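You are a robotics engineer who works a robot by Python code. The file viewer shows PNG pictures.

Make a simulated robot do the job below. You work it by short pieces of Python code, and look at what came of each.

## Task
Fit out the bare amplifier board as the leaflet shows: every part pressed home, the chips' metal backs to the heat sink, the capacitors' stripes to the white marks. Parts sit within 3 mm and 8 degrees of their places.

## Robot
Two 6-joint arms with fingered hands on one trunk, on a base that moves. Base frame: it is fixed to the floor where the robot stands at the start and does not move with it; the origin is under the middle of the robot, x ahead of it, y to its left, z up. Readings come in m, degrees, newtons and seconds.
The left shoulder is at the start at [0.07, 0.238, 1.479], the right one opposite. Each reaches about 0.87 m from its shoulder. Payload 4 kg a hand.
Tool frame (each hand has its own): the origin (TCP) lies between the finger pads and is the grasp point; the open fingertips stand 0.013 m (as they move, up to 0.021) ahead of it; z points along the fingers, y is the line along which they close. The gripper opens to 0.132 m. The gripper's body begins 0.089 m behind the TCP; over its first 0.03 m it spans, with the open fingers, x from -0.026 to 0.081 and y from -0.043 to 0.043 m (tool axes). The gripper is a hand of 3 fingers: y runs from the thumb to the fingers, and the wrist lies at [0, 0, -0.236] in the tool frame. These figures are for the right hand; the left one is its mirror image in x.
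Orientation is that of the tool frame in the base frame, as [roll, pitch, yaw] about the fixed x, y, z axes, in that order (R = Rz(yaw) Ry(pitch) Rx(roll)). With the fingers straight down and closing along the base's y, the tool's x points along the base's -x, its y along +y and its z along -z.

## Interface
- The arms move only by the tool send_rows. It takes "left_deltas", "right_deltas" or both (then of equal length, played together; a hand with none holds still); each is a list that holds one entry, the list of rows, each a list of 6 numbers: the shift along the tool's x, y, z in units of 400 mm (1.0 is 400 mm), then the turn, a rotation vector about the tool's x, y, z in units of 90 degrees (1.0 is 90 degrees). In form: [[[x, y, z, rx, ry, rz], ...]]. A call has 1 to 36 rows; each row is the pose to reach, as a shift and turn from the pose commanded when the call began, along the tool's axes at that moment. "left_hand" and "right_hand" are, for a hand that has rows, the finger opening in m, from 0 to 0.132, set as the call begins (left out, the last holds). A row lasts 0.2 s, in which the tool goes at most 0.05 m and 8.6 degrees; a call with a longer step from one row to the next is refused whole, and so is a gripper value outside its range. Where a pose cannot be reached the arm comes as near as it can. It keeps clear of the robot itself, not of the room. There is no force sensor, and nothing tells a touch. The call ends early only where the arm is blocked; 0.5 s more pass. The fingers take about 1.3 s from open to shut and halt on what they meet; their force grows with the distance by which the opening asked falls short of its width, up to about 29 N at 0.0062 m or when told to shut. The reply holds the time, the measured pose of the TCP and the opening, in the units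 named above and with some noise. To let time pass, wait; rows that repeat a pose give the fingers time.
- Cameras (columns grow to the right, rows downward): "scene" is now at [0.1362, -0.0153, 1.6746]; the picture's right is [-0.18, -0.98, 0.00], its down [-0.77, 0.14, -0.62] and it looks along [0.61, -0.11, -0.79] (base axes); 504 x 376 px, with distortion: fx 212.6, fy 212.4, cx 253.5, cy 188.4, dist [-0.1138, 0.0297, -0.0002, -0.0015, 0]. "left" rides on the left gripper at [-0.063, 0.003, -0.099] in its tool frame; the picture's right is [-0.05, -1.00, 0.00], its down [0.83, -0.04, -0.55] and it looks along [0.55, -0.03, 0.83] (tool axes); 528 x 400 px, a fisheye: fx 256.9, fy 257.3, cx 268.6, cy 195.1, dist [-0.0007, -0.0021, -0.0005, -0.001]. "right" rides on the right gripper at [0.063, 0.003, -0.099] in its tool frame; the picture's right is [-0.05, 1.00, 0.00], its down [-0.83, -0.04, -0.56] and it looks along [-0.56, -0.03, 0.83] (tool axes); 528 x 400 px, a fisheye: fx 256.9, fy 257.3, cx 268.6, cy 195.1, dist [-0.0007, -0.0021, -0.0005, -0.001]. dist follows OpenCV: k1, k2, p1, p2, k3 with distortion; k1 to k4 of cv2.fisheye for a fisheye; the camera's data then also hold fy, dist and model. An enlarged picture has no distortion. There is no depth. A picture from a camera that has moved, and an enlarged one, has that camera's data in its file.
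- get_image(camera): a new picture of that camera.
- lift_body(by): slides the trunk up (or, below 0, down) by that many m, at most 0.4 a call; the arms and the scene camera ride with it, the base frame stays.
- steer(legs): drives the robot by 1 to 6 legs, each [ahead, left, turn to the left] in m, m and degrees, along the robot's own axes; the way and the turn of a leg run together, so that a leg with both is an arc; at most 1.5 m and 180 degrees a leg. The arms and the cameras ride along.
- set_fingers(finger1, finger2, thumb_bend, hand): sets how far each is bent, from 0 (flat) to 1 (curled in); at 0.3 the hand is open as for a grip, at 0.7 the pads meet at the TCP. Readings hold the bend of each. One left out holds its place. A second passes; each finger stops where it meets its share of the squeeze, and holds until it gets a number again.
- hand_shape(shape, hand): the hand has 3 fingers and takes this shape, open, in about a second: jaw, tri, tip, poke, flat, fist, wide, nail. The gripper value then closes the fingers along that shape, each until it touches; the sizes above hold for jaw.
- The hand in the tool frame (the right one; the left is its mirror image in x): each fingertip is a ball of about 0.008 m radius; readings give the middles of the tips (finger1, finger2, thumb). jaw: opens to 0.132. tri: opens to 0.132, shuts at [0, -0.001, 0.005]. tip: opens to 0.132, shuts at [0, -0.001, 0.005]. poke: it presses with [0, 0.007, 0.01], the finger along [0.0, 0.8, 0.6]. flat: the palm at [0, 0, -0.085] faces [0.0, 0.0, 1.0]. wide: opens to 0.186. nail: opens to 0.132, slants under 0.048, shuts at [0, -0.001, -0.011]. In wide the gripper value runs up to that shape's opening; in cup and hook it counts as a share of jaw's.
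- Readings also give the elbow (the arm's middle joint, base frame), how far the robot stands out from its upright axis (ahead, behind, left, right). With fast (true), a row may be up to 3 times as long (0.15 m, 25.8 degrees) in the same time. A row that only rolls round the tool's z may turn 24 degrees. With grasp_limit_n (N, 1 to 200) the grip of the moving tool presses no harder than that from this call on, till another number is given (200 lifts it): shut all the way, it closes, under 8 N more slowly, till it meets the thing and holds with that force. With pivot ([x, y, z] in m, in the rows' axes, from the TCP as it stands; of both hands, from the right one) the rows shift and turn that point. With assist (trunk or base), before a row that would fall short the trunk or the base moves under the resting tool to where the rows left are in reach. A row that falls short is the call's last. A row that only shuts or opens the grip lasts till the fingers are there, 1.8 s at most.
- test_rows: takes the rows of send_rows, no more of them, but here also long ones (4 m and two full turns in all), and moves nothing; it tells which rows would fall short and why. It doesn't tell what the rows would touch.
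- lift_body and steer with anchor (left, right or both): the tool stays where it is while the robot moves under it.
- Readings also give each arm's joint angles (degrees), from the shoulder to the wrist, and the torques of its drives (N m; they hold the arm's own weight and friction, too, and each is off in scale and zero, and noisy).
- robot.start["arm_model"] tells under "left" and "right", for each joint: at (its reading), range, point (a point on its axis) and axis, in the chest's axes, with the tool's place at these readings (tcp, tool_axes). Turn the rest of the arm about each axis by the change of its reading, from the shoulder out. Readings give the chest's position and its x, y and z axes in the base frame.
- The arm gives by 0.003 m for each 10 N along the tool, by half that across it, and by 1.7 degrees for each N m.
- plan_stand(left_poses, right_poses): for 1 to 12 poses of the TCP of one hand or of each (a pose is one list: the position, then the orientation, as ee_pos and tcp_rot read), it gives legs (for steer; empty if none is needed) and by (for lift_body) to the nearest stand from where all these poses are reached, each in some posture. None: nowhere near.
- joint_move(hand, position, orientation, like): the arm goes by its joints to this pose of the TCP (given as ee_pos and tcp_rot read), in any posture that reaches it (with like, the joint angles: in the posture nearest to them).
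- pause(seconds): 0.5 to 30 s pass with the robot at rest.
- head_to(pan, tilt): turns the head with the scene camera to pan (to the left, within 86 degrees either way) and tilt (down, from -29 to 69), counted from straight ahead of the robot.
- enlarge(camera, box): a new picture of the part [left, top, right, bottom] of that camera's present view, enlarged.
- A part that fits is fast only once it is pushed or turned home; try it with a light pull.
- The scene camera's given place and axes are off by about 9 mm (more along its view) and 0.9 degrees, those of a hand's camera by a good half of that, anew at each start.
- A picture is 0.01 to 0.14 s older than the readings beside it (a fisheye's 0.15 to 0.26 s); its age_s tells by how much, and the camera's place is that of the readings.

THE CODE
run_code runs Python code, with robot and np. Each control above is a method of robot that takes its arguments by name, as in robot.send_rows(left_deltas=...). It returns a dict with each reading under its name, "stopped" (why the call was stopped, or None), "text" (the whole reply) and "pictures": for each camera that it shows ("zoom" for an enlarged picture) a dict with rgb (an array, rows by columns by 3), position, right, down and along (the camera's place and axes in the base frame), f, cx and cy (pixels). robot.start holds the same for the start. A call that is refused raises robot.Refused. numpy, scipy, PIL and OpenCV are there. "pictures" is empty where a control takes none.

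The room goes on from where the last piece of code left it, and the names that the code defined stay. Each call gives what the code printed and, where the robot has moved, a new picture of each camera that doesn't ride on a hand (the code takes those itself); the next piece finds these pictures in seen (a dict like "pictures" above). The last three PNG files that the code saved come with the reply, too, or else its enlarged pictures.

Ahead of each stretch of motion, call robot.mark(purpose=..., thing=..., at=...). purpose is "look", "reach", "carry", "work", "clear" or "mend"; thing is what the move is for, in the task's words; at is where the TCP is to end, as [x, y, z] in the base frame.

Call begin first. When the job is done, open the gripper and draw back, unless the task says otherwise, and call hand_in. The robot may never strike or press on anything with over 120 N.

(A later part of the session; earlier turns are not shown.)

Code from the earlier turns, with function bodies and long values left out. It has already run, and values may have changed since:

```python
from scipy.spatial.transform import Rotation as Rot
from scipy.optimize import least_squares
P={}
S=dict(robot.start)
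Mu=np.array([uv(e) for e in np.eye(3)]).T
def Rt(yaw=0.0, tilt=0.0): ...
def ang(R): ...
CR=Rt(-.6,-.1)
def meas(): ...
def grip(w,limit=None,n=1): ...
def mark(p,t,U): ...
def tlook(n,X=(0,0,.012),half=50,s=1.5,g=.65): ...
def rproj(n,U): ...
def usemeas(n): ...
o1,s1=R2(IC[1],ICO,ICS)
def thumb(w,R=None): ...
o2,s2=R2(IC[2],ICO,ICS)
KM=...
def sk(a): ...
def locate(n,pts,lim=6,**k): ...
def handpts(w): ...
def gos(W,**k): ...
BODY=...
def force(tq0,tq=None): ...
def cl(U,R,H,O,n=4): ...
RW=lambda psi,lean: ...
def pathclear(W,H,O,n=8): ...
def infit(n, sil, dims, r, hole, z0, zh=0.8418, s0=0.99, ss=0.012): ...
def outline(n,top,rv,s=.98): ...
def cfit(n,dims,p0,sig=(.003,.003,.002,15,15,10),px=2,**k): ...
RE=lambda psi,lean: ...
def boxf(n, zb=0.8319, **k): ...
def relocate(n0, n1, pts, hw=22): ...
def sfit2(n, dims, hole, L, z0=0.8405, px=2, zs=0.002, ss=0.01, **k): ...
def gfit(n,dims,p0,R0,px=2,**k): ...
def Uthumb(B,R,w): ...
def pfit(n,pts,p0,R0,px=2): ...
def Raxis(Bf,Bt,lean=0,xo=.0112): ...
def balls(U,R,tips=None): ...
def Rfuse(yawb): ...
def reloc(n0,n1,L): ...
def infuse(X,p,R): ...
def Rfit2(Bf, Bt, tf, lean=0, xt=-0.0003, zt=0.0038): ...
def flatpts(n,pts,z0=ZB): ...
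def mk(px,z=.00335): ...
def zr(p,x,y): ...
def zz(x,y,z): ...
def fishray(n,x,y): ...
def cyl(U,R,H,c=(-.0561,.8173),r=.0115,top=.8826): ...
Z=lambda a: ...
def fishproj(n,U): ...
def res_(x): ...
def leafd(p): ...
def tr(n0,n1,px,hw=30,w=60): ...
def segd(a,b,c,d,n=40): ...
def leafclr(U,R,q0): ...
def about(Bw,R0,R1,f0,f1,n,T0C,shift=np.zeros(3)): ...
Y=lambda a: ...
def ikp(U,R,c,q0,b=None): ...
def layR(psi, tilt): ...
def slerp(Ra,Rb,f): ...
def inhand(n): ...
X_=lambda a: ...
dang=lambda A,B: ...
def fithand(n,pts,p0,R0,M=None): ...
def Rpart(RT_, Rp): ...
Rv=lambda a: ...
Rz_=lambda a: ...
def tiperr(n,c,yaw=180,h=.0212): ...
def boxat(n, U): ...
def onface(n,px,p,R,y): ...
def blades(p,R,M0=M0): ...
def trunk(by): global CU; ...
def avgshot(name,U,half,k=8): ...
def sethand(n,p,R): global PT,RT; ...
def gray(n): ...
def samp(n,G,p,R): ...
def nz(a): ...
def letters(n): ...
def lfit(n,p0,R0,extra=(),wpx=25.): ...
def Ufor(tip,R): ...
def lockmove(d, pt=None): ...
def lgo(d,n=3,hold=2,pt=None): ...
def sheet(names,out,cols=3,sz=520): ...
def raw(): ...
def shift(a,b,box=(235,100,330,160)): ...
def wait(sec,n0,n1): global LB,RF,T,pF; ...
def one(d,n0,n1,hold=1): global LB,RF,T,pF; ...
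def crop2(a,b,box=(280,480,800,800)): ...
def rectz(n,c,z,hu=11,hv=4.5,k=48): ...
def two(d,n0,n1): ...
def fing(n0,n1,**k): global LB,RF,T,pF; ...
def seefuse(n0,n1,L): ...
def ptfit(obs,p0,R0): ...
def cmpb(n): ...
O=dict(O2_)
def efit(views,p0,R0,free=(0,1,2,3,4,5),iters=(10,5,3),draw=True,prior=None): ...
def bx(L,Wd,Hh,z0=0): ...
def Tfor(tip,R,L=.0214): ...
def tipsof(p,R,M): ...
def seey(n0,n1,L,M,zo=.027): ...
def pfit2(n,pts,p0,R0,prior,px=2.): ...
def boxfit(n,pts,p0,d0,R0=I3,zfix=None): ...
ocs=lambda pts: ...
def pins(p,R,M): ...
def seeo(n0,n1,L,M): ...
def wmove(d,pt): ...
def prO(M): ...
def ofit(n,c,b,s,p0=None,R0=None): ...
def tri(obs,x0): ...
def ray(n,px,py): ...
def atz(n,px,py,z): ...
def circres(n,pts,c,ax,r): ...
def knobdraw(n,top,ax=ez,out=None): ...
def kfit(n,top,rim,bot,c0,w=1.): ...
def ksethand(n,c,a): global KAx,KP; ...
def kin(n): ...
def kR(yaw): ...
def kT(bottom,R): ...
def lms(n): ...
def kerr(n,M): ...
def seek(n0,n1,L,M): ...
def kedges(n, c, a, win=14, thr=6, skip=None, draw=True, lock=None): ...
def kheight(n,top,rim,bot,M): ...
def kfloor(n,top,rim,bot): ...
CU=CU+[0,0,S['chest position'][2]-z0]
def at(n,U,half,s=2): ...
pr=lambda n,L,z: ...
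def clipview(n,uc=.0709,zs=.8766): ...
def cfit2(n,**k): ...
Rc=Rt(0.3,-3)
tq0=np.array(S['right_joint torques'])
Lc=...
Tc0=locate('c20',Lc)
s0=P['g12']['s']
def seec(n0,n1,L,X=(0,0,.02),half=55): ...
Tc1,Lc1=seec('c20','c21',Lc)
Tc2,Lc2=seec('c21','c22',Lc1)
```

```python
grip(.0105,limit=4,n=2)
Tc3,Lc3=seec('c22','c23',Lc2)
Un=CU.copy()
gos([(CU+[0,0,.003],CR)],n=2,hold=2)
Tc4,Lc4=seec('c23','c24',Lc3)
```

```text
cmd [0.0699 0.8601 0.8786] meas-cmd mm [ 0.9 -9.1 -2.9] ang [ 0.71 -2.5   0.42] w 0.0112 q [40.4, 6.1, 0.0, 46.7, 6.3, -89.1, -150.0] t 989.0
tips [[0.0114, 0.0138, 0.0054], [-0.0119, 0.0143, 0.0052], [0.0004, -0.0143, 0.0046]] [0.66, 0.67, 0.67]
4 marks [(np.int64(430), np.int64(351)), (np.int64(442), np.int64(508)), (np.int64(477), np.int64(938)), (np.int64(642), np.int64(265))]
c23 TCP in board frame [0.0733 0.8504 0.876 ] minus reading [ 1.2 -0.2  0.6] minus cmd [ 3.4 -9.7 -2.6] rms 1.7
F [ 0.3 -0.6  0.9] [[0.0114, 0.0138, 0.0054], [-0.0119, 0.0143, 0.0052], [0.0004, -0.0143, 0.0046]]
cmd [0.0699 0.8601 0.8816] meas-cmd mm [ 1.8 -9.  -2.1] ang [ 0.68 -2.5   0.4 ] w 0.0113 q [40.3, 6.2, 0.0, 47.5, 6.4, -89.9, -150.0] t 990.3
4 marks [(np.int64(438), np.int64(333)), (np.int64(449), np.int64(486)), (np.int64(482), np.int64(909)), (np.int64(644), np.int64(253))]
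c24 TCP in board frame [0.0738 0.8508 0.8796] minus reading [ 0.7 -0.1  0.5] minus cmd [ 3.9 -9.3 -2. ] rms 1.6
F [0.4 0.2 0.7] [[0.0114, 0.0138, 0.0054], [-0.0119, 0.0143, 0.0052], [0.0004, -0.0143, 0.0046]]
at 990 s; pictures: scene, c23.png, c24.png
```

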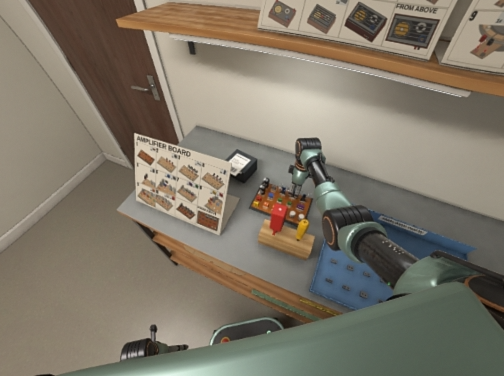

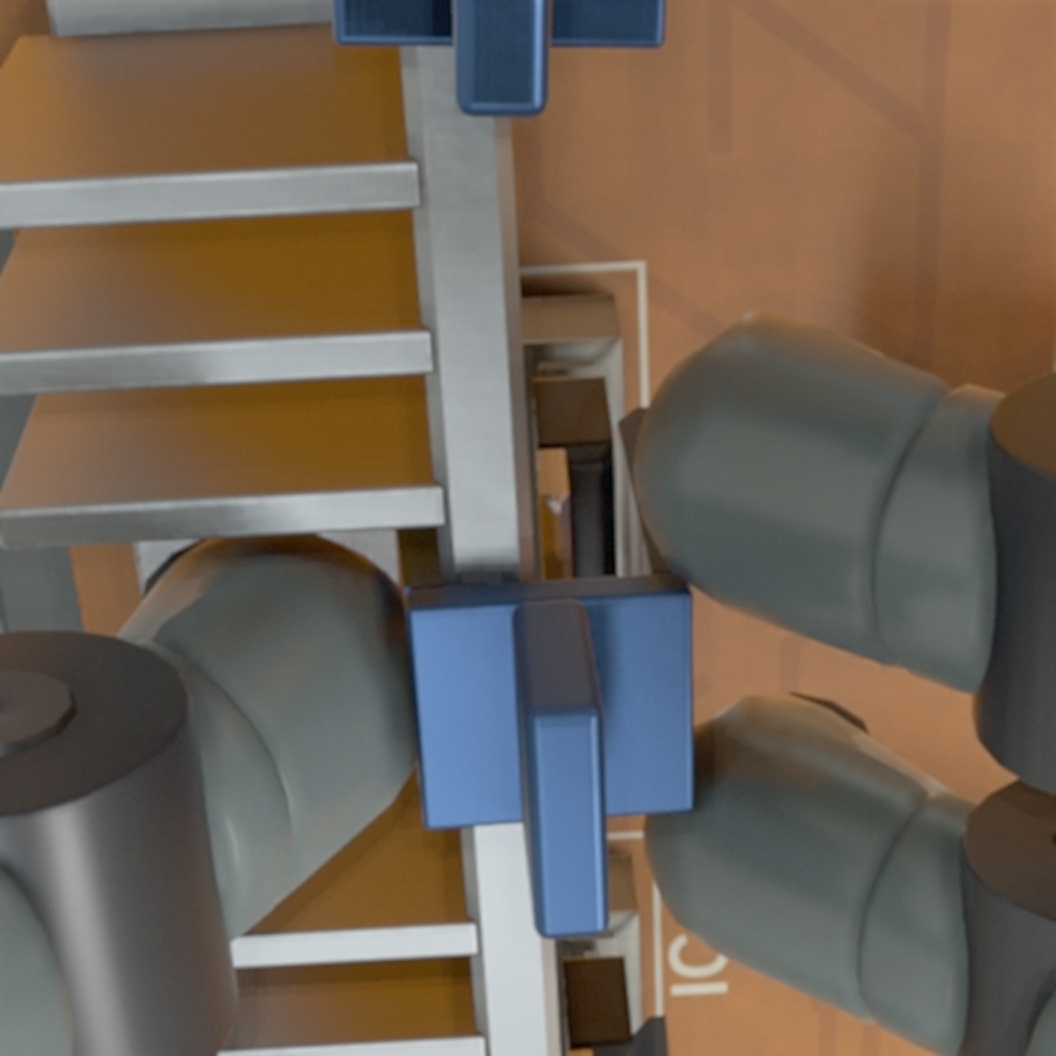

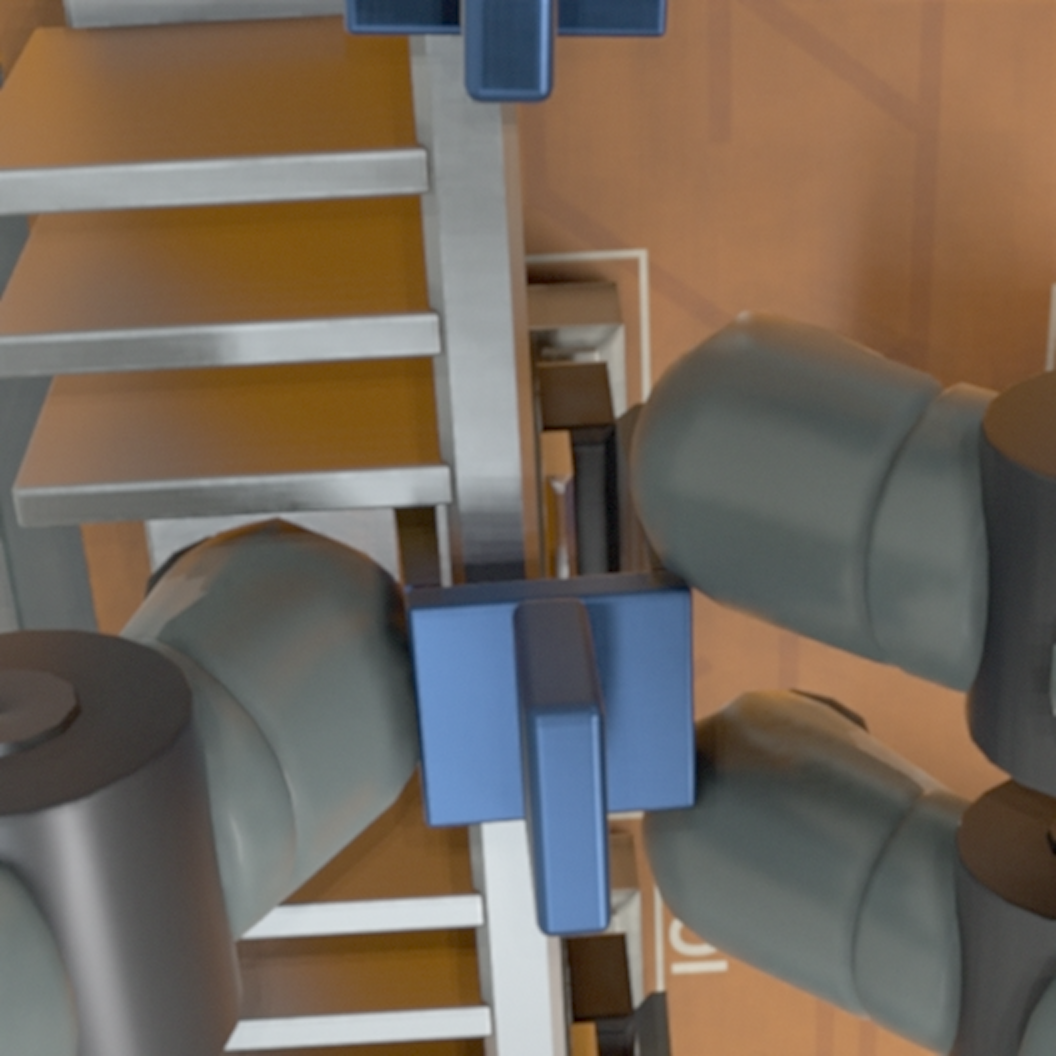

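```python
mark('mend','middle clip',[.0709,.851,.876])
gos([(CU+[-.0005,0,.010],CR),(CU+[-.0027,.0003,.0235],CR)],n=5,blend=.002,hold=2)
Tc5,Lc5=seec('c24','c25',Lc4)
for a in ('br','cr','dr','er','fr','gr'): print(a,rproj('c25',np.array(sk(a))-Tc5).round(0),end=' ')
```

```text
cmd [0.0672 0.8604 0.9051] meas-cmd mm [ 1.  -9.7 -2.4] ang [ 0.69 -2.51  0.41] w 0.0112 q [40.2, 6.1, 0.0, 52.0, 6.3, -94.2, -149.4] t 992.2
2 marks [(np.int64(434), np.int64(134)), (np.int64(621), np.int64(104))]
c25 TCP in board frame [0.0701 0.8507 0.9019] minus reading [ 0.7  0.3 -0.3] minus cmd [ 2.9 -9.7 -3.2] rms 1.2
F [-0.  -0.   0.7] [[0.0114, 0.0138, 0.0054], [-0.0119, 0.0143, 0.0052], [0.0004, -0.0143, 0.0046]]
br [[424. -14.]] cr [[435. 133.]] dr [[445. 272.]] er [[475. 676.]] fr [[483. 784.]] gr [[490. 883.]]
at 992 s; pictures: scene, c25.png
```

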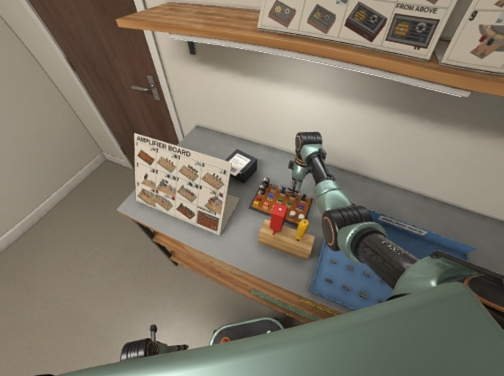

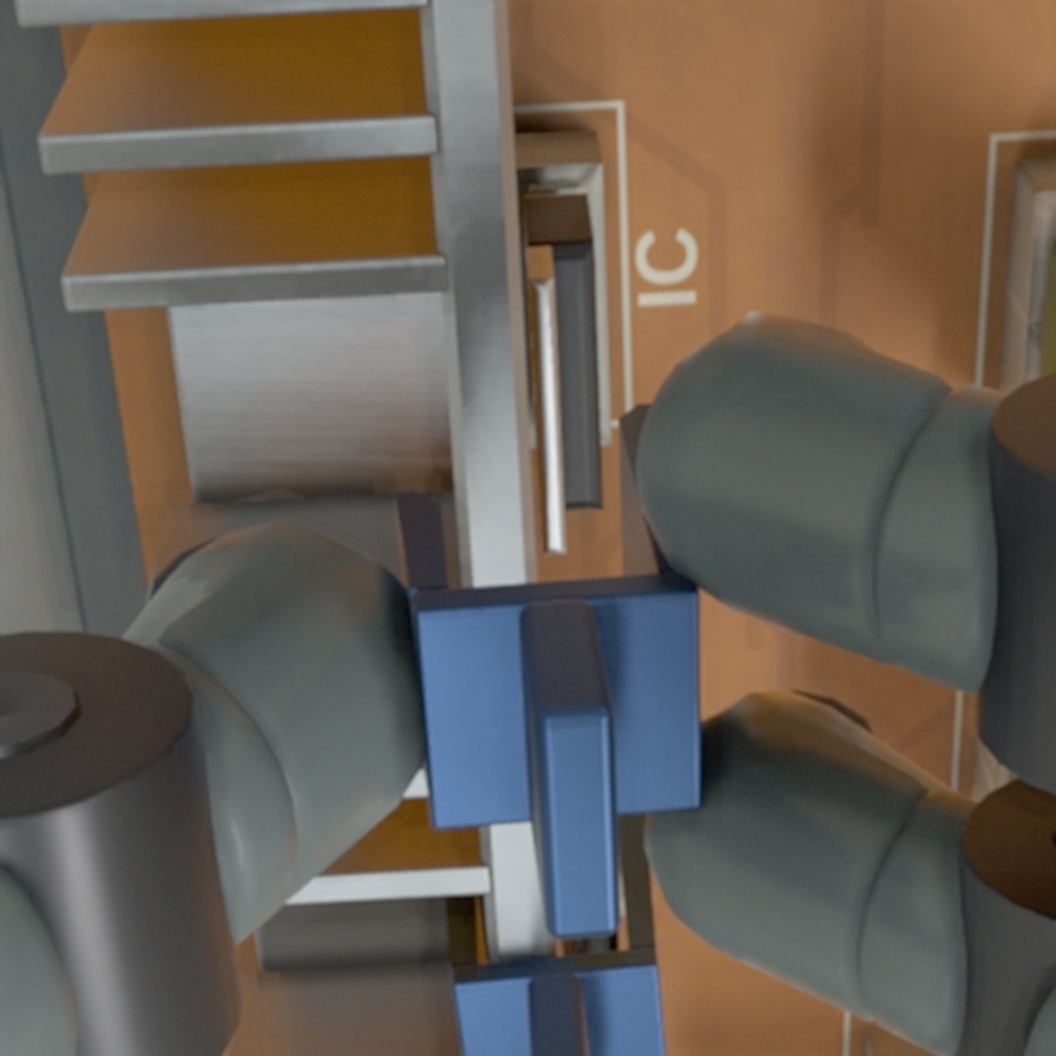

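```python
Lc5=[(sk('cr'),(434,134)),(sk('dr'),(445,274)),(sk('gr'),(490,880)),(o2['nf'],(621,104))]
Tc5=locate('c25',Lc5)
def cfit3(n,zc=None,**k):
    pts=[(KM[a],b) for a,b in k.items()];X=np.array([a for a,b in pts]);I=np.array([b for a,b in pts],float);T_=P[n]['T']
    s=least_squares(lambda x:np.r_[((rproj(n,x[:3]-T_+Rot.from_rotvec(x[3:]).apply(X))-I)/2).ravel(),(x[2]-zc)/.0005 if zc else 0],np.r_[T_,0,0,0],x_scale=[.001]*3+[.02]*3);R=Rot.from_rotvec(s.x[3:])
    print(n,s.x[:3],'rot',np.degrees(s.x[3:]).round(1),'rms',(np.sqrt((s.fun[:-1]**2).mean())*2).round(1),'mid',s.x[:3]+R.apply([0,0,-.015]),'from TCP',s.x[:3]-T_);return s.x[:3],R
kp=dict(nb=(418,610),nf=(697,591),ff=(701,806),fb=(434,829),tnb=(540,713),tnf=(610,709),tf=(585,937),bl=(398,497),fl=(648,405))
c,R=cfit3('c25',**kp);c,R=cfit3('c25',zc=Tc5[2]+.0005,**kp)
print('chip tab',atz('c25',545,280,.865),atz('c25',557,552,.865),'chip front',atz('c25',592,243,.8575),atz('c25',601,506,.8575))
```

```text
c25 TCP in board frame [0.0703 0.8507 0.9025] minus reading [0.8 0.3 0.2] minus cmd [ 3.1 -9.7 -2.6] rms 1.3
c25 [0.07   0.8488 0.9021] rot [ 2.5 -0.1  0.6] rms 3.2 mid [0.07   0.8495 0.8871] from TCP [-0.0003 -0.0019 -0.0003]
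c25 [0.0702 0.8488 0.9025] rot [ 2.5 -0.1  0.6] rms 3.2 mid [0.0702 0.8495 0.8875] from TCP [-0.0001 -0.0019  0.    ]
chip tab [0.0809 0.8479 0.865 ] [0.0613 0.8479 0.865 ] chip front [0.0806 0.8445 0.8575] [0.0611 0.8445 0.8575]
at 992 s; pictures: none, as the robot has not moved
```

```python
D=Rot.from_euler('z',.25,degrees=True)*R.inv();Rn=Mu.T@D.as_matrix()@Mu@CR;print(ang(Rn))
ref=D.apply(c-Tc5+R.apply([0,0,-.015]));Ts=np.array([.0709,.8493,.8766-.015])-ref;Us=Ts-(Tc5-CU);print(Ts,Us-CU)
gos([(Us+[0,.0006,.022],Rn),(Us+[0,.0006,.011],Rn)],n=4,blend=.002,hold=2)
Tc6,Lc6=seec('c25','c26',Lc5)
for a in ('br','cr','dr','er','fr','gr'): print(a,rproj('c26',np.array(sk(a))-Tc6).round(0),end=' ')
print(Tc6-Ts)
```

```text
[-0.0165 -5.4933  0.0687]
[0.071  0.8512 0.8765] [ 0.0007  0.0005 -0.026 ]
cmd [0.0679 0.8615 0.8901] meas-cmd mm [ 1.9 -8.9 -2.3] ang [ 0.38 -5.13  0.18] w 0.0114 q [43.8, 6.5, 0.0, 42.7, 7.3, -90.8, -150.3] t 993.5
3 marks [(np.int64(445), np.int64(245)), (np.int64(508), np.int64(1030)), (np.int64(620), np.int64(188))]
c26 TCP in board frame [0.0716 0.852  0.887 ] minus reading [ 0.5 -0.3 -0.4] minus cmd [ 3.7 -9.5 -3.1] rms 1.6
F [ 0.6 -0.3  1.9] [[0.0114, 0.0138, 0.0054], [-0.012, 0.0133, 0.0048], [0.0004, -0.0143, 0.0046]]
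br [[435.  87.]] cr [[447. 244.]] dr [[459. 392.]] er [[492. 816.]] fr [[500. 928.]] gr [[ 508. 1030.]] [0.0006 0.0008 0.0105]
at 994 s; pictures: scene, c26.png
```

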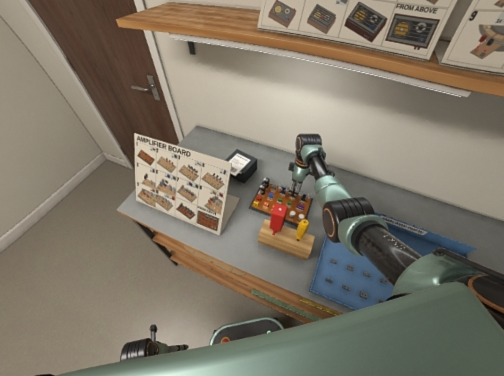

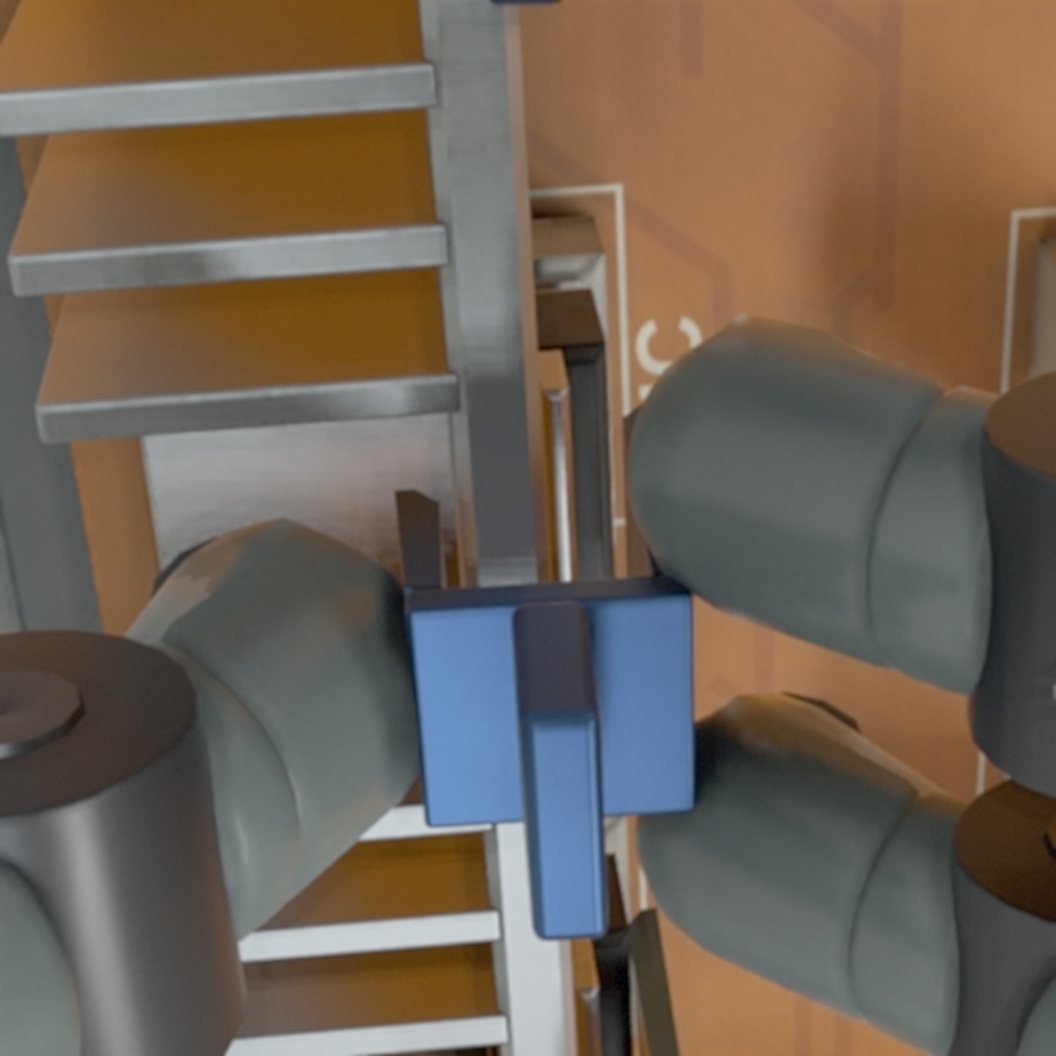

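```python
c,R=cfit3('c26',zc=Tc6[2]+.0002,nb=(411,612),nf=(691,596),ff=(694,809),fb=(427,826),tnb=(525,716),tnf=(596,713),tf=(570,939),bl=(396,491))
d=np.array([.0709,.8493,.8766-.015])-(c+R.apply([0,0,-.015]));print(d);assert np.abs(d[:2]).max()<.0025
mark('work','middle clip',Tc6+d)
gos([(CU+d*[1,.8,.4],CR),(CU+d*[1,1,1]+[0,0,-.002],CR)],n=5,blend=.001,hold=2)
Tc7,Lc7=seec('c26','c27',[(sk('br'),(434,85)),(sk('cr'),(445,245)),(sk('dr'),(458,393)),(sk('fr'),(499,928)),(o2['nf'],(620,188))])
```

```text
c26 [0.0712 0.8506 0.8866] rot [-1.2 -0.6 -0.2] rms 3.3 mid [0.0713 0.8502 0.8716] from TCP [-0.0005 -0.0015 -0.0004]
[-0.0004 -0.0009 -0.01  ]
cmd [0.0675 0.8605 0.8781] meas-cmd mm [  0.9 -10.5  -1.4] ang [ 0.42 -5.05  0.19] w 0.0114 q [44.2, 6.1, 0.0, 39.9, 7.1, -88.6, -150.3] t 995.0
4 marks [(np.int64(416), np.int64(120)), (np.int64(429), np.int64(293)), (np.int64(489), np.int64(1014)), (np.int64(618), np.int64(221))]
c27 TCP in board frame [0.0703 0.8508 0.8762] minus reading [ 0.5  1.  -0.1] minus cmd [ 2.7 -9.8 -1.9] rms 1.3
F [-0.7 -0.8 -0.1] [[0.0114, 0.0138, 0.0054], [-0.012, 0.0133, 0.0048], [0.0004, -0.0143, 0.0046]]
at 995 s; pictures: scene, c27.png
```

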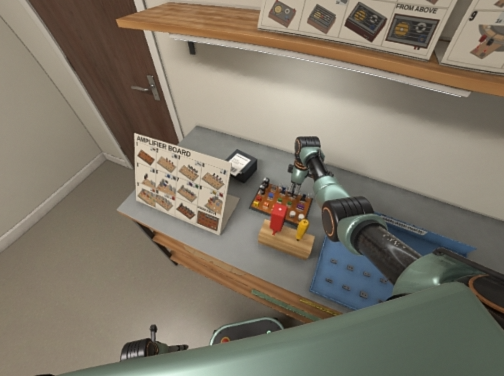

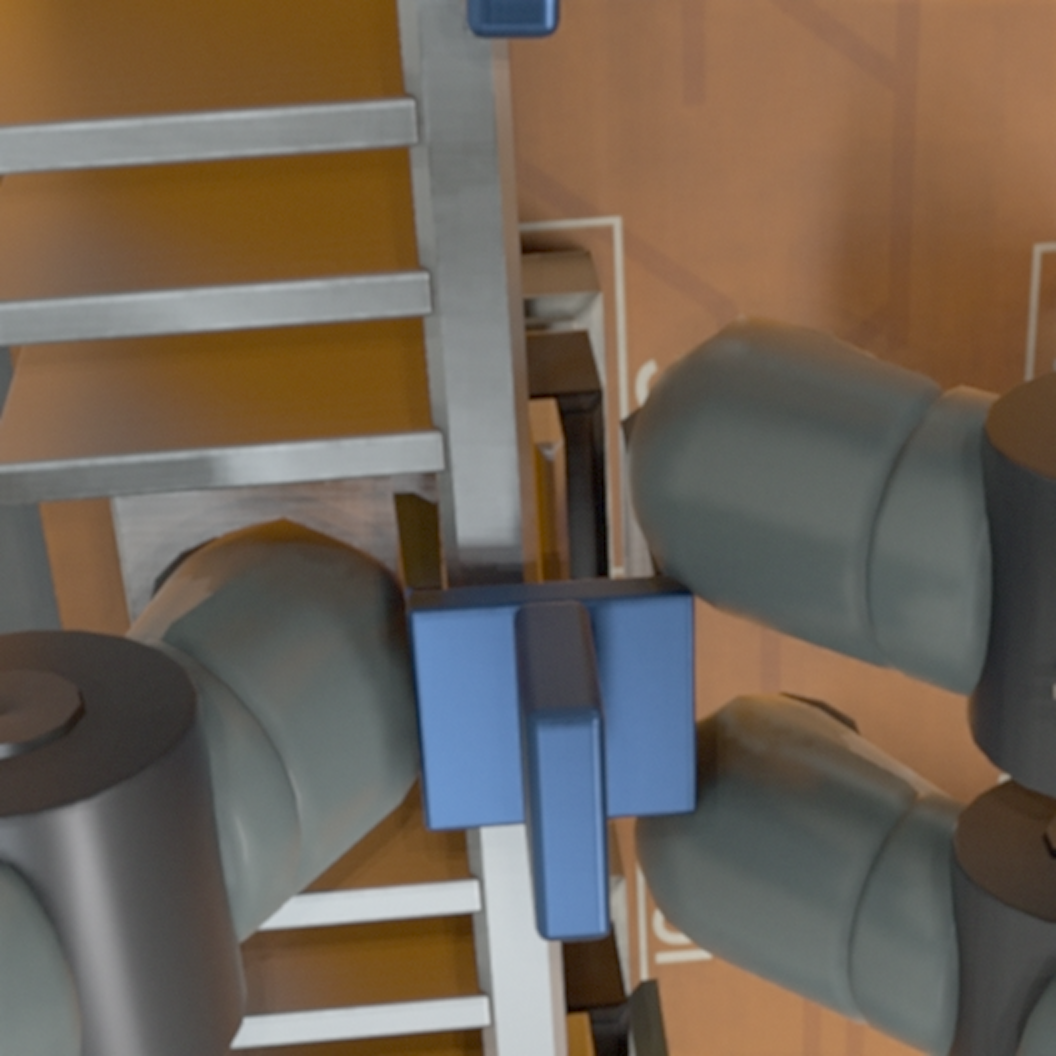

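```python
c,R=cfit3('c27',zc=Tc7[2]+.0003,nb=(411,613),nf=(692,597),ff=(695,811),fb=(427,830),tnb=(527,717),tnf=(600,713),tf=(573,940),bl=(394,493))
Un=CU+[.0009,0,.0006]
gos([(Un,CR),(Un+[.001,-.001,-.005],CR)],n=4,blend=0,hold=2)
Tc8,Lc8=seec('c27','c28',[(sk('br'),(416,120)),(sk('cr'),(429,293)),(sk('dr'),(442,451)),(sk('er'),(479,899)),(sk('fr'),(489,1014)),(o2['nf'],(618,221))])
```

```text
c27 [0.0699 0.8493 0.8761] rot [-0.6 -0.3 -0.2] rms 3.3 mid [0.0699 0.8491 0.8611] from TCP [-0.0004 -0.0015 -0.0001]
cmd [0.0694 0.8595 0.8737] meas-cmd mm [-1.1 -8.   0.4] ang [ 0.37 -5.01  0.26] w 0.012 q [44.5, 6.2, 0.0, 38.9, 7.1, -87.7, -150.5] t 996.3
5 marks [(np.int64(435), np.int64(140)), (np.int64(447), np.int64(315)), (np.int64(460), np.int64(474)), (np.int64(495), np.int64(925)), (np.int64(635), np.int64(235))]
c28 TCP in board frame [0.0704 0.8515 0.8733] minus reading [ 0.7  0.3 -0.4] minus cmd [ 1.  -8.  -0.4] rms 1.3
F [ 0.1 -0.5 -1.1] [[0.0114, 0.0138, 0.0054], [-0.012, 0.0133, 0.0048], [0.0007, -0.0128, 0.0028]]
at 996 s; pictures: scene, c28.png
```

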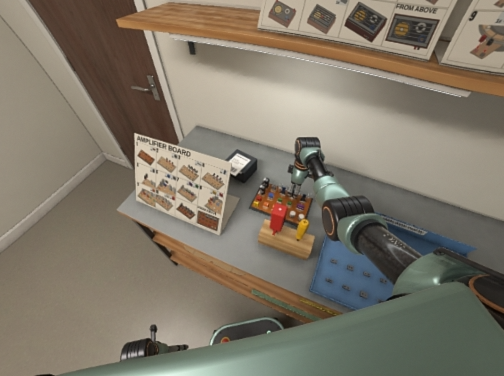

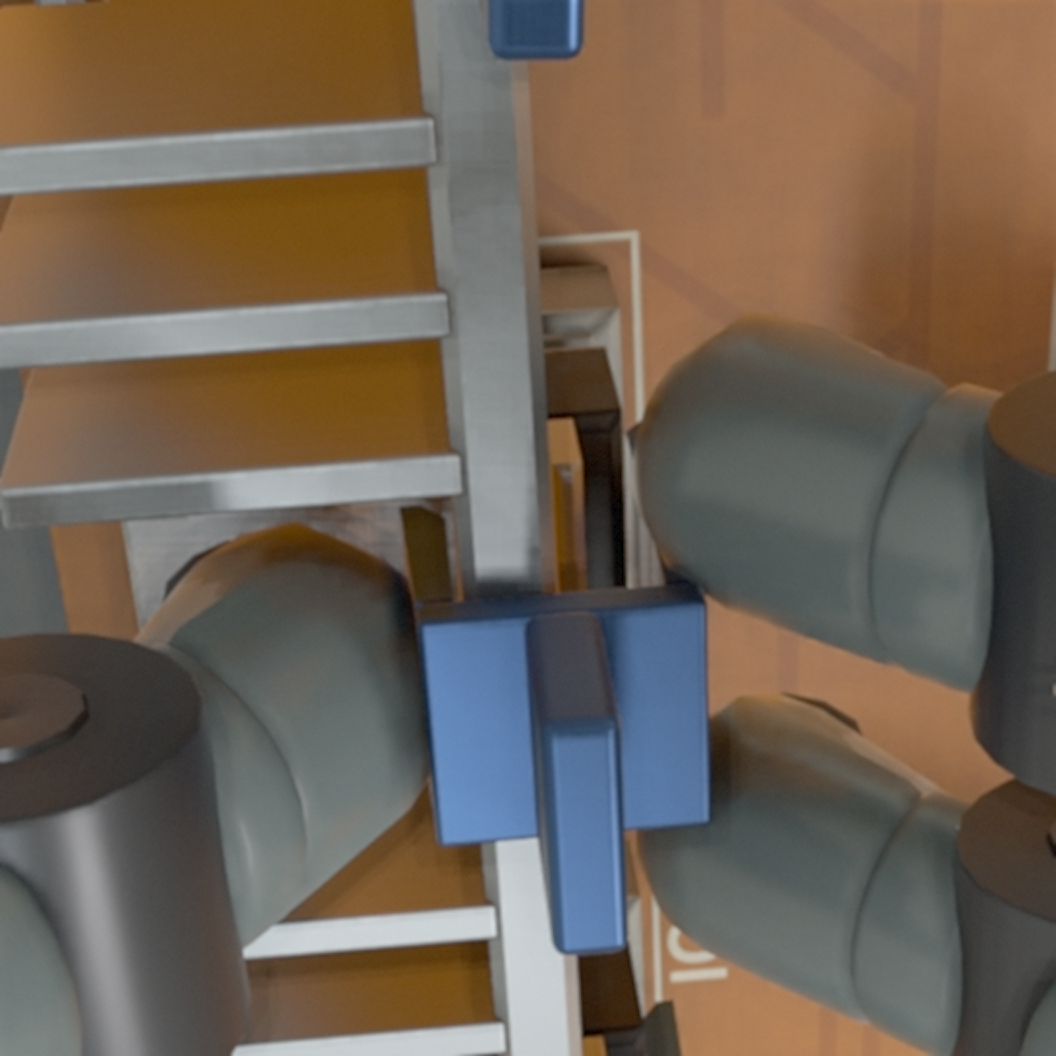

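```python
c,R=cfit3('c28',zc=.8764,nb=(420,625),nf=(705,602),ff=(709,823),fb=(440,845),tnb=(541,727),tnf=(617,721),tf=(592,953),bl=(401,508))
c,R=cfit3('c28',nb=(420,625),nf=(705,602),ff=(709,823),fb=(440,845),tnb=(541,727),tnf=(617,721),tf=(592,953),bl=(401,508))
Rp=Rt(0,-2);w=.026;Tp=np.array([.0709,.8491,.8884])-thumb(w,Rp);print(Tp,thumb(w,Rp))
Hh=np.vstack([handpts(w),BODY]);print(cl(Tp,Rp,Hh,{k:v for k,v in O.items() if k not in('tab2',)},4))
```

```text
c28 [0.0705 0.8495 0.8754] rot [0.1 0.8 0.5] rms 2.9 mid [0.0703 0.8496 0.8604] from TCP [ 0.0001 -0.002   0.0021]
c28 [0.07   0.8495 0.8747] rot [0.2 0.7 0.5] rms 2.8 mid [0.0699 0.8495 0.8597] from TCP [-0.0004 -0.002   0.0013]
[0.0709 0.8278 0.9017] [-0.      0.0213 -0.0133]
clip2:11.6#0 sink:13.6#0 chip2:23.6#0 TONE:28.0#21
at 996 s; pictures: none, as the robot has not moved
```

```python
offc=np.array([.0028,-.0097,-.0025]);Up=Tp-offc
gos([(CU+[-.0005,.0003,.003],CR)],grip=.026,n=1,hold=2)
mark('work','middle clip',Tp)
gos([(CU+[0,0,.034],CR),(Up+[0,0,.008],Rp),(Up+[0,0,.005],Rp)],step=.012,blend=.004,hold=2);tq0=np.array(S['right_joint torques'])
tlook('c29',X=(0,-.018,.025),half=55,s=2);usemeas('c29');P['c29']['T']=meas()[0]+P['c28']['T']-P['c28']['m'];P['c29']['m']=meas()[0];print(P['c29']['T']-Tp,S['right_fingertips'])
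for a in ('br','cr','dr','er','fr','gr'): print(a,rproj('c29',np.array(sk(a))-P['c29']['T']).round(0),end=' ')
lms('c29')
```

```text
cmd [0.0689 0.8598 0.8767] meas-cmd mm [ 0.3 -7.9 -1.4] ang [ 0.4  -5.04  0.18] w 0.0249 q [44.5, 6.2, 0.0, 39.1, 7.1, -88.0, -150.4] t 997.4
cmd [0.0681 0.8375 0.9092] meas-cmd mm [-1.1 -9.4 -2.3] ang [ 0.41 -1.53  0.22] w 0.025 q [34.9, 4.6, 0.0, 61.8, 4.9, -97.9, -147.5] t 999.2
[-0.0018  0.0003  0.0044] [[0.0122, 0.021, 0.0054], [-0.0113, 0.0211, 0.005], [0.0, -0.0218, 0.0041]]
br [[351.  12.]] cr [[374. 154.]] dr [[396. 287.]] er [[461. 677.]] fr [[478. 782.]] gr [[494. 878.]] F2c [1011.  158.];
at 999 s; pictures: scene, c29.png
```

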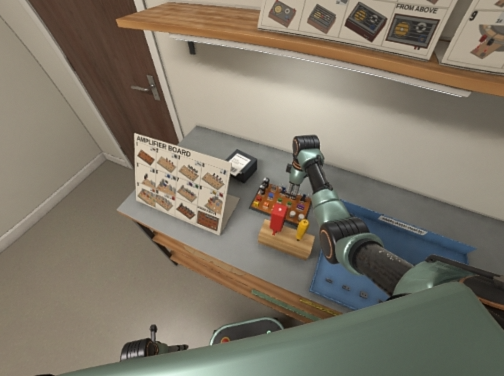

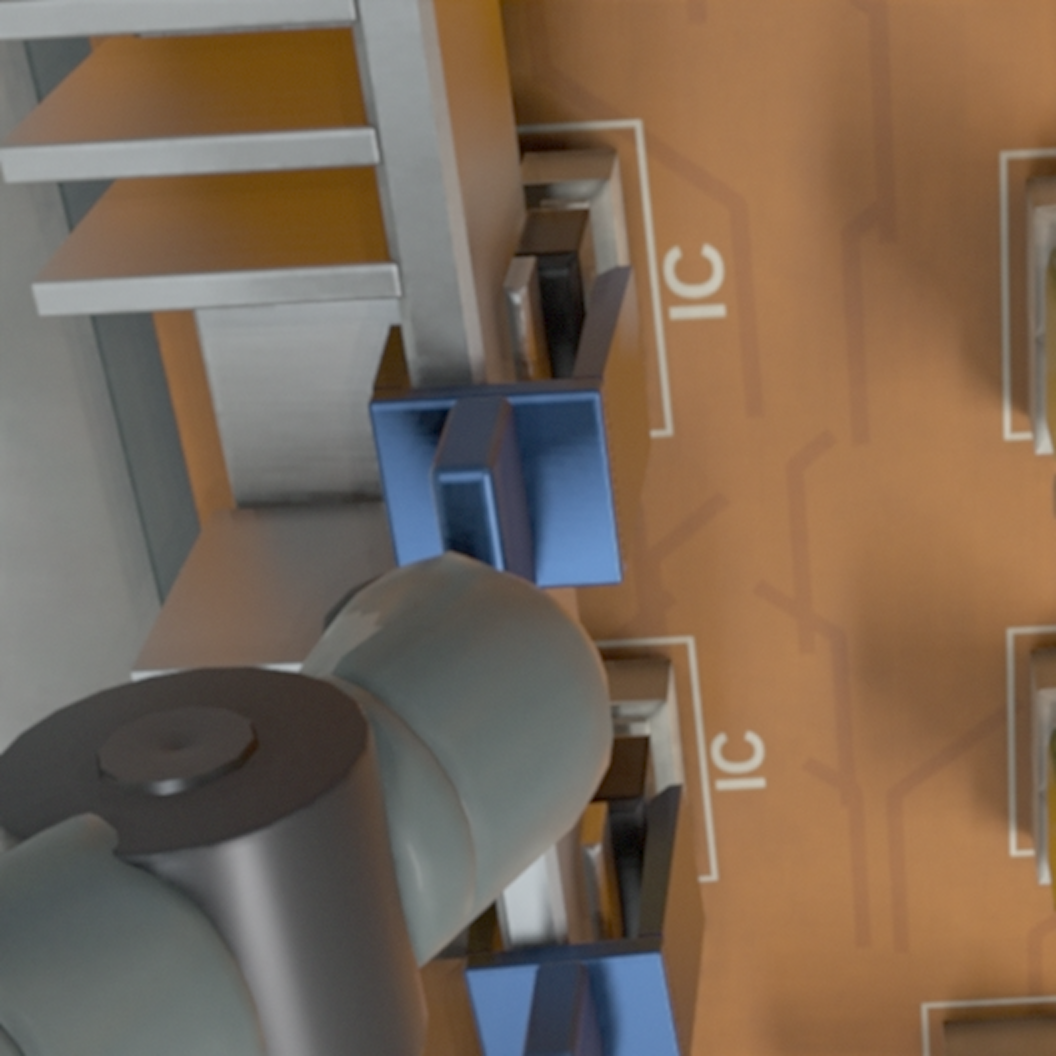

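```python
Lc9=[(sk('cr'),(377,146)),(sk('dr'),(399,280)),(o2['nf'],(639,123)),(o2['ff'],(670,434)),(o1['nf'],(692,638)),(o1['ff'],(716,879))]
Tc9=locate('c29',Lc9)
c,R=cfit3('c29',zc=.8762,nb=(371,404),nf=(599,391),ff=(622,583),tnb=(433,473),tnf=(490,470),bl=(390,327),fl=(630,266))
tab=c+R.apply([0,0,.012]);th=Tc9+Mu@P['c29']['CR']@np.array(S['right_fingertips'][2]);print('tab',tab,'thumb centre',th)
d=tab-th+[0,0,.0105];print(d);assert np.abs(d[:2]).max()<.004 and -.006<d[2]<.001
U0=CU+d
gos([(U0+[0,0,.001],CR),(U0+np.array([.33,-.3,-1])*.011,CR)],n=6,blend=0,hold=2)
Tc10,Lc10=seec('c29','c30',Lc9,X=(0,-.018,.025))
```

```text
c29 TCP in board frame [0.0686 0.8283 0.9062] minus reading [ 0.3  0.5 -0.3] minus cmd [ 0.5 -9.2 -3. ] rms 1.8
c29 [0.071  0.8495 0.8764] rot [0.2 0.  0.5] rms 3.6 mid [0.071  0.8495 0.8614] from TCP [ 0.0024  0.0212 -0.0298]
tab [0.071  0.8494 0.8884] thumb centre [0.0684 0.8499 0.9015]
[ 0.0026 -0.0005 -0.0026]
cmd [0.0743 0.8337 0.8956] meas-cmd mm [-1.5 -5.6  6.3] ang [ 0.51 -0.44  0.67] w 0.0258 q [33.4, 5.2, 0.0, 63.0, 5.2, -96.6, -147.8] t 1001.3
6 marks [(np.int64(388), np.int64(258)), (np.int64(410), np.int64(390)), (np.int64(658), np.int64(209)), (np.int64(687), np.int64(515)), (np.int64(708), np.int64(716)), (np.int64(730), np.int64(952))]
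c30 TCP in board frame [0.0742 0.8283 0.9007] minus reading [ 0.2  0.6 -0.8] minus cmd [-0.1 -5.4  5.1] rms 1.9
F [  2.9  -3.1 -10.4] [[0.0122, 0.021, 0.0054], [-0.0113, 0.0211, 0.005], [-0.0002, -0.0207, 0.004]]
at 1001 s; pictures: scene, c30.png
```

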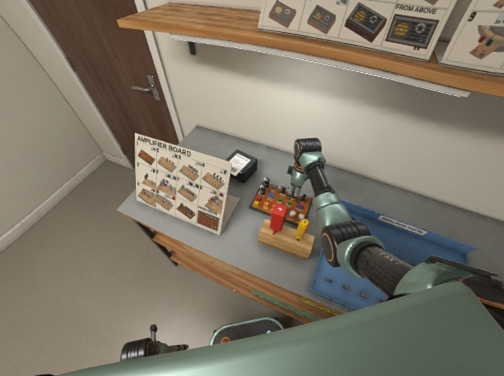

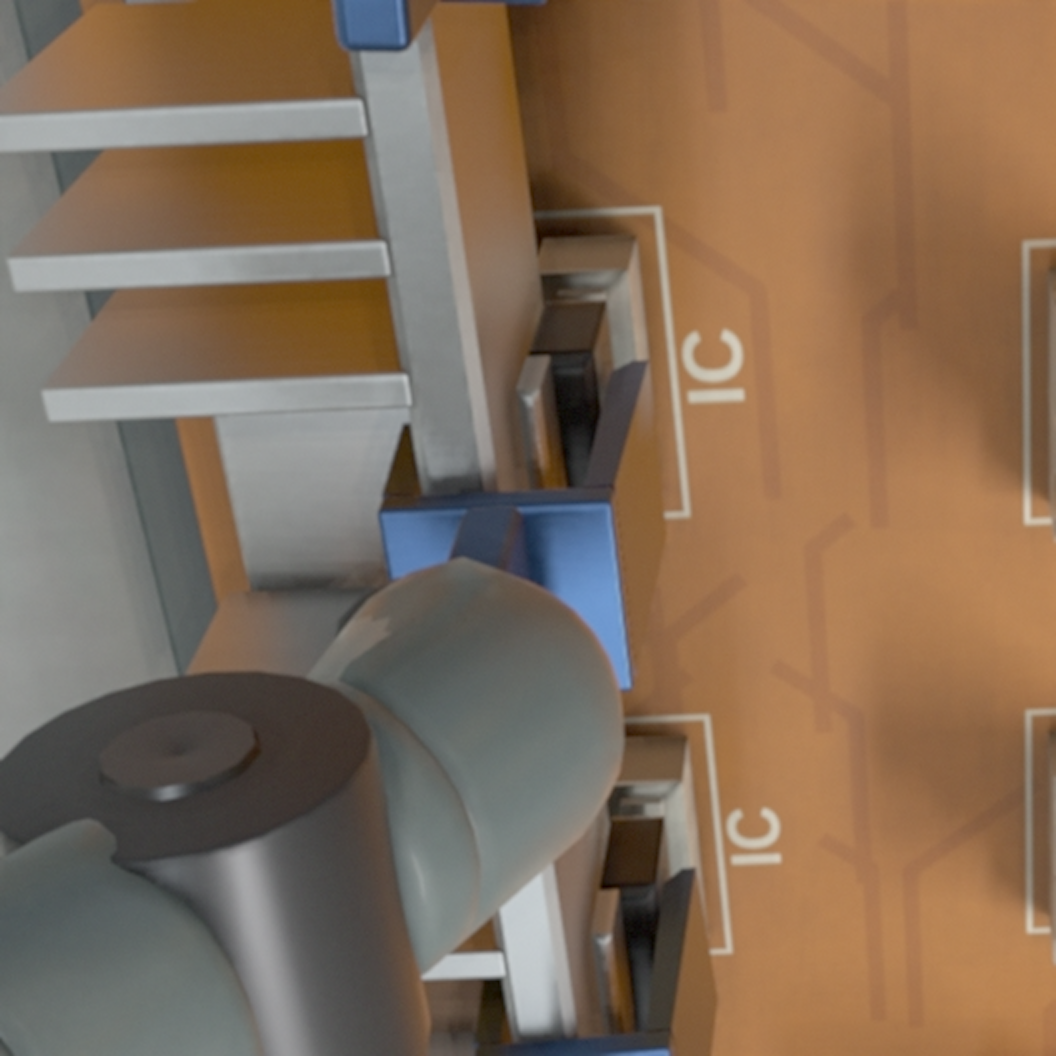

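```python
gos([(CU+[.0003,-.0006,-.003],CR)],n=2,blend=0,hold=1);print(force(tq0))
Tg=np.array([.0709,.8508,.8765]);Ug=Tg-[.0028,-.0097,-.0025]
mark('work','middle clip',Tg)
gos([(np.array([.0703,.8368,.9075]),Rp),(np.array([.069,.848,.911]),Rc),(Ug+[0,0,.024],Rc),(Ug+[0,0,.016],Rc)],step=.01,blend=.004,hold=2);tq0=np.array(S['right_joint torques'])
tlook('c31',X=(0,0,.02),half=55,s=2);usemeas('c31');P['c31']['T']=meas()[0]+P['c28']['T']-P['c28']['m'];P['c31']['m']=meas()[0];print(P['c31']['T']-Tg,S['right_fingertips'])
for a in ('br','cr','dr','er','fr','gr'): print(a,rproj('c31',np.array(sk(a))-P['c31']['T']).round(0),end=' ')
```

```text
cmd [0.0746 0.8331 0.8926] meas-cmd mm [-2.8 -5.4  9.5] ang [ 0.38 -0.1   0.61] w 0.0257 q [33.3, 5.1, 0.0, 63.2, 4.9, -96.4, -147.7] t 1002.0
[ -0.1  -2.6 -14.8]
cmd [0.0681 0.8605 0.895 ] meas-cmd mm [ 1.8 -9.  -0.8] ang [ 0.32 -2.43  0.23] w 0.0255 q [40.3, 6.0, 0.0, 50.1, 6.0, -92.5, -149.3] t 1003.9
[0.001  0.0007 0.0169] [[0.0122, 0.021, 0.0054], [-0.0113, 0.0211, 0.005], [0.0007, -0.0222, 0.0043]]
br [[437.  59.]] cr [[449. 211.]] dr [[460. 353.]] er [[492. 765.]] fr [[501. 876.]] gr [[509. 976.]]
at 1004 s; pictures: scene, c31.png
```

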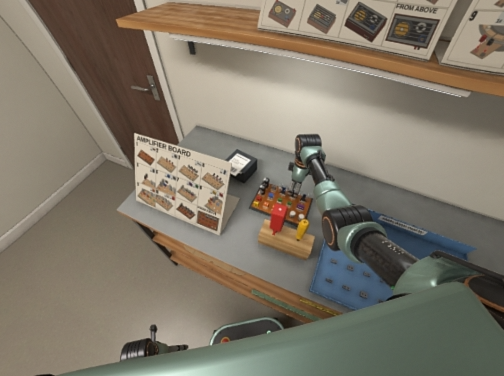

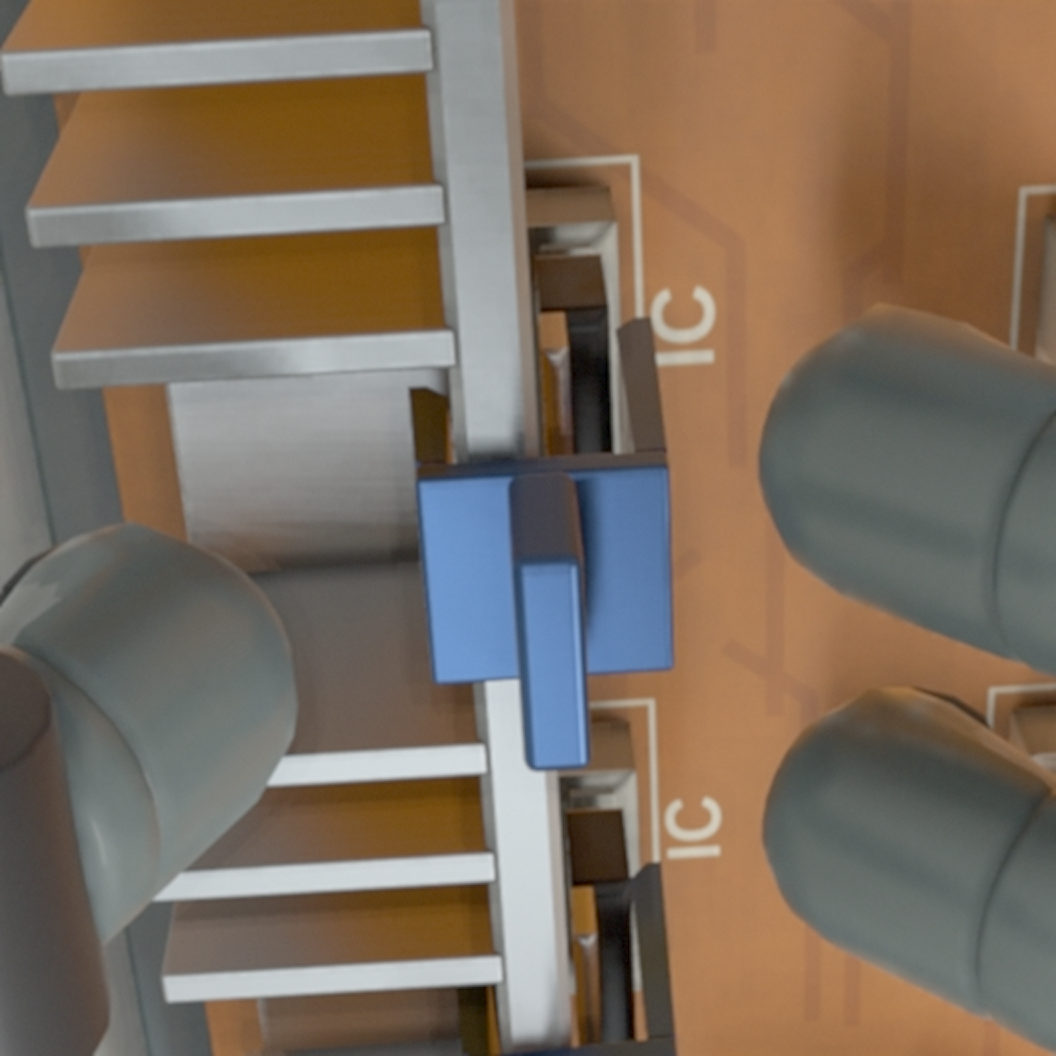

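```python
Lc31=[(sk('br'),(431,48)),(sk('cr'),(442,202)),(sk('dr'),(454,347)),(sk('er'),(486,758)),(sk('fr'),(494,867)),(sk('gr'),(502,969)),(o2['nf'],(636,158)),(o1['nf'],(653,702))]
T31=locate('c31',Lc31)
c,R=cfit3('c31',zc=.8762,nb=(418,480),nf=(668,465),ff=(674,668),fb=(435,684),tnb=(520,563),tnf=(581,561),tf=(558,770),bl=(410,387),fl=(650,318))
d=np.array([c[0],c[1]+.0016,.8763])-T31;print(d);assert np.abs(d[:2]).max()<.003
gos([(CU+d*[1,1,.3]+[-.0005,-.001,0],CR),(CU+d+[-.0005,-.001,0],CR)],n=3,blend=.002,hold=2)
T32,L32=seec('c31','c32',Lc31);print(T32-c)
```

```text
c31 TCP in board frame [0.0714 0.8512 0.8935] minus reading [ 0.2 -0.  -0.3] minus cmd [ 3.3 -9.3 -1.5] rms 1.3
c31 [0.0707 0.8494 0.8761] rot [-0.2  0.1  0.2] rms 3.5 mid [0.0707 0.8494 0.8611] from TCP [-0.0007 -0.0018 -0.0174]
[-0.0007 -0.0002 -0.0172]
cmd [0.0669 0.8593 0.8778] meas-cmd mm [ 0.7 -9.7 -0.8] ang [ 0.39 -2.42  0.17] w 0.0255 q [40.9, 5.6, 0.0, 46.0, 5.7, -88.9, -149.4] t 1005.0
6 marks [(np.int64(402), np.int64(106)), (np.int64(416), np.int64(279)), (np.int64(431), np.int64(442)), (np.int64(469), np.int64(890)), (np.int64(478), np.int64(1007)), (np.int64(636), np.int64(214))]
c32 TCP in board frame [0.0696 0.8501 0.8758] minus reading [ 0.6  0.8 -0.8] minus cmd [ 2.7 -9.2 -2. ] rms 1.5
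F [ 0.2 -0.5  0.6] [[0.0122, 0.021, 0.0054], [-0.0113, 0.0211, 0.005], [0.0007, -0.0222, 0.0043]]
[-0.0012  0.0007 -0.0002]
at 1005 s; pictures: scene, c32.png
```

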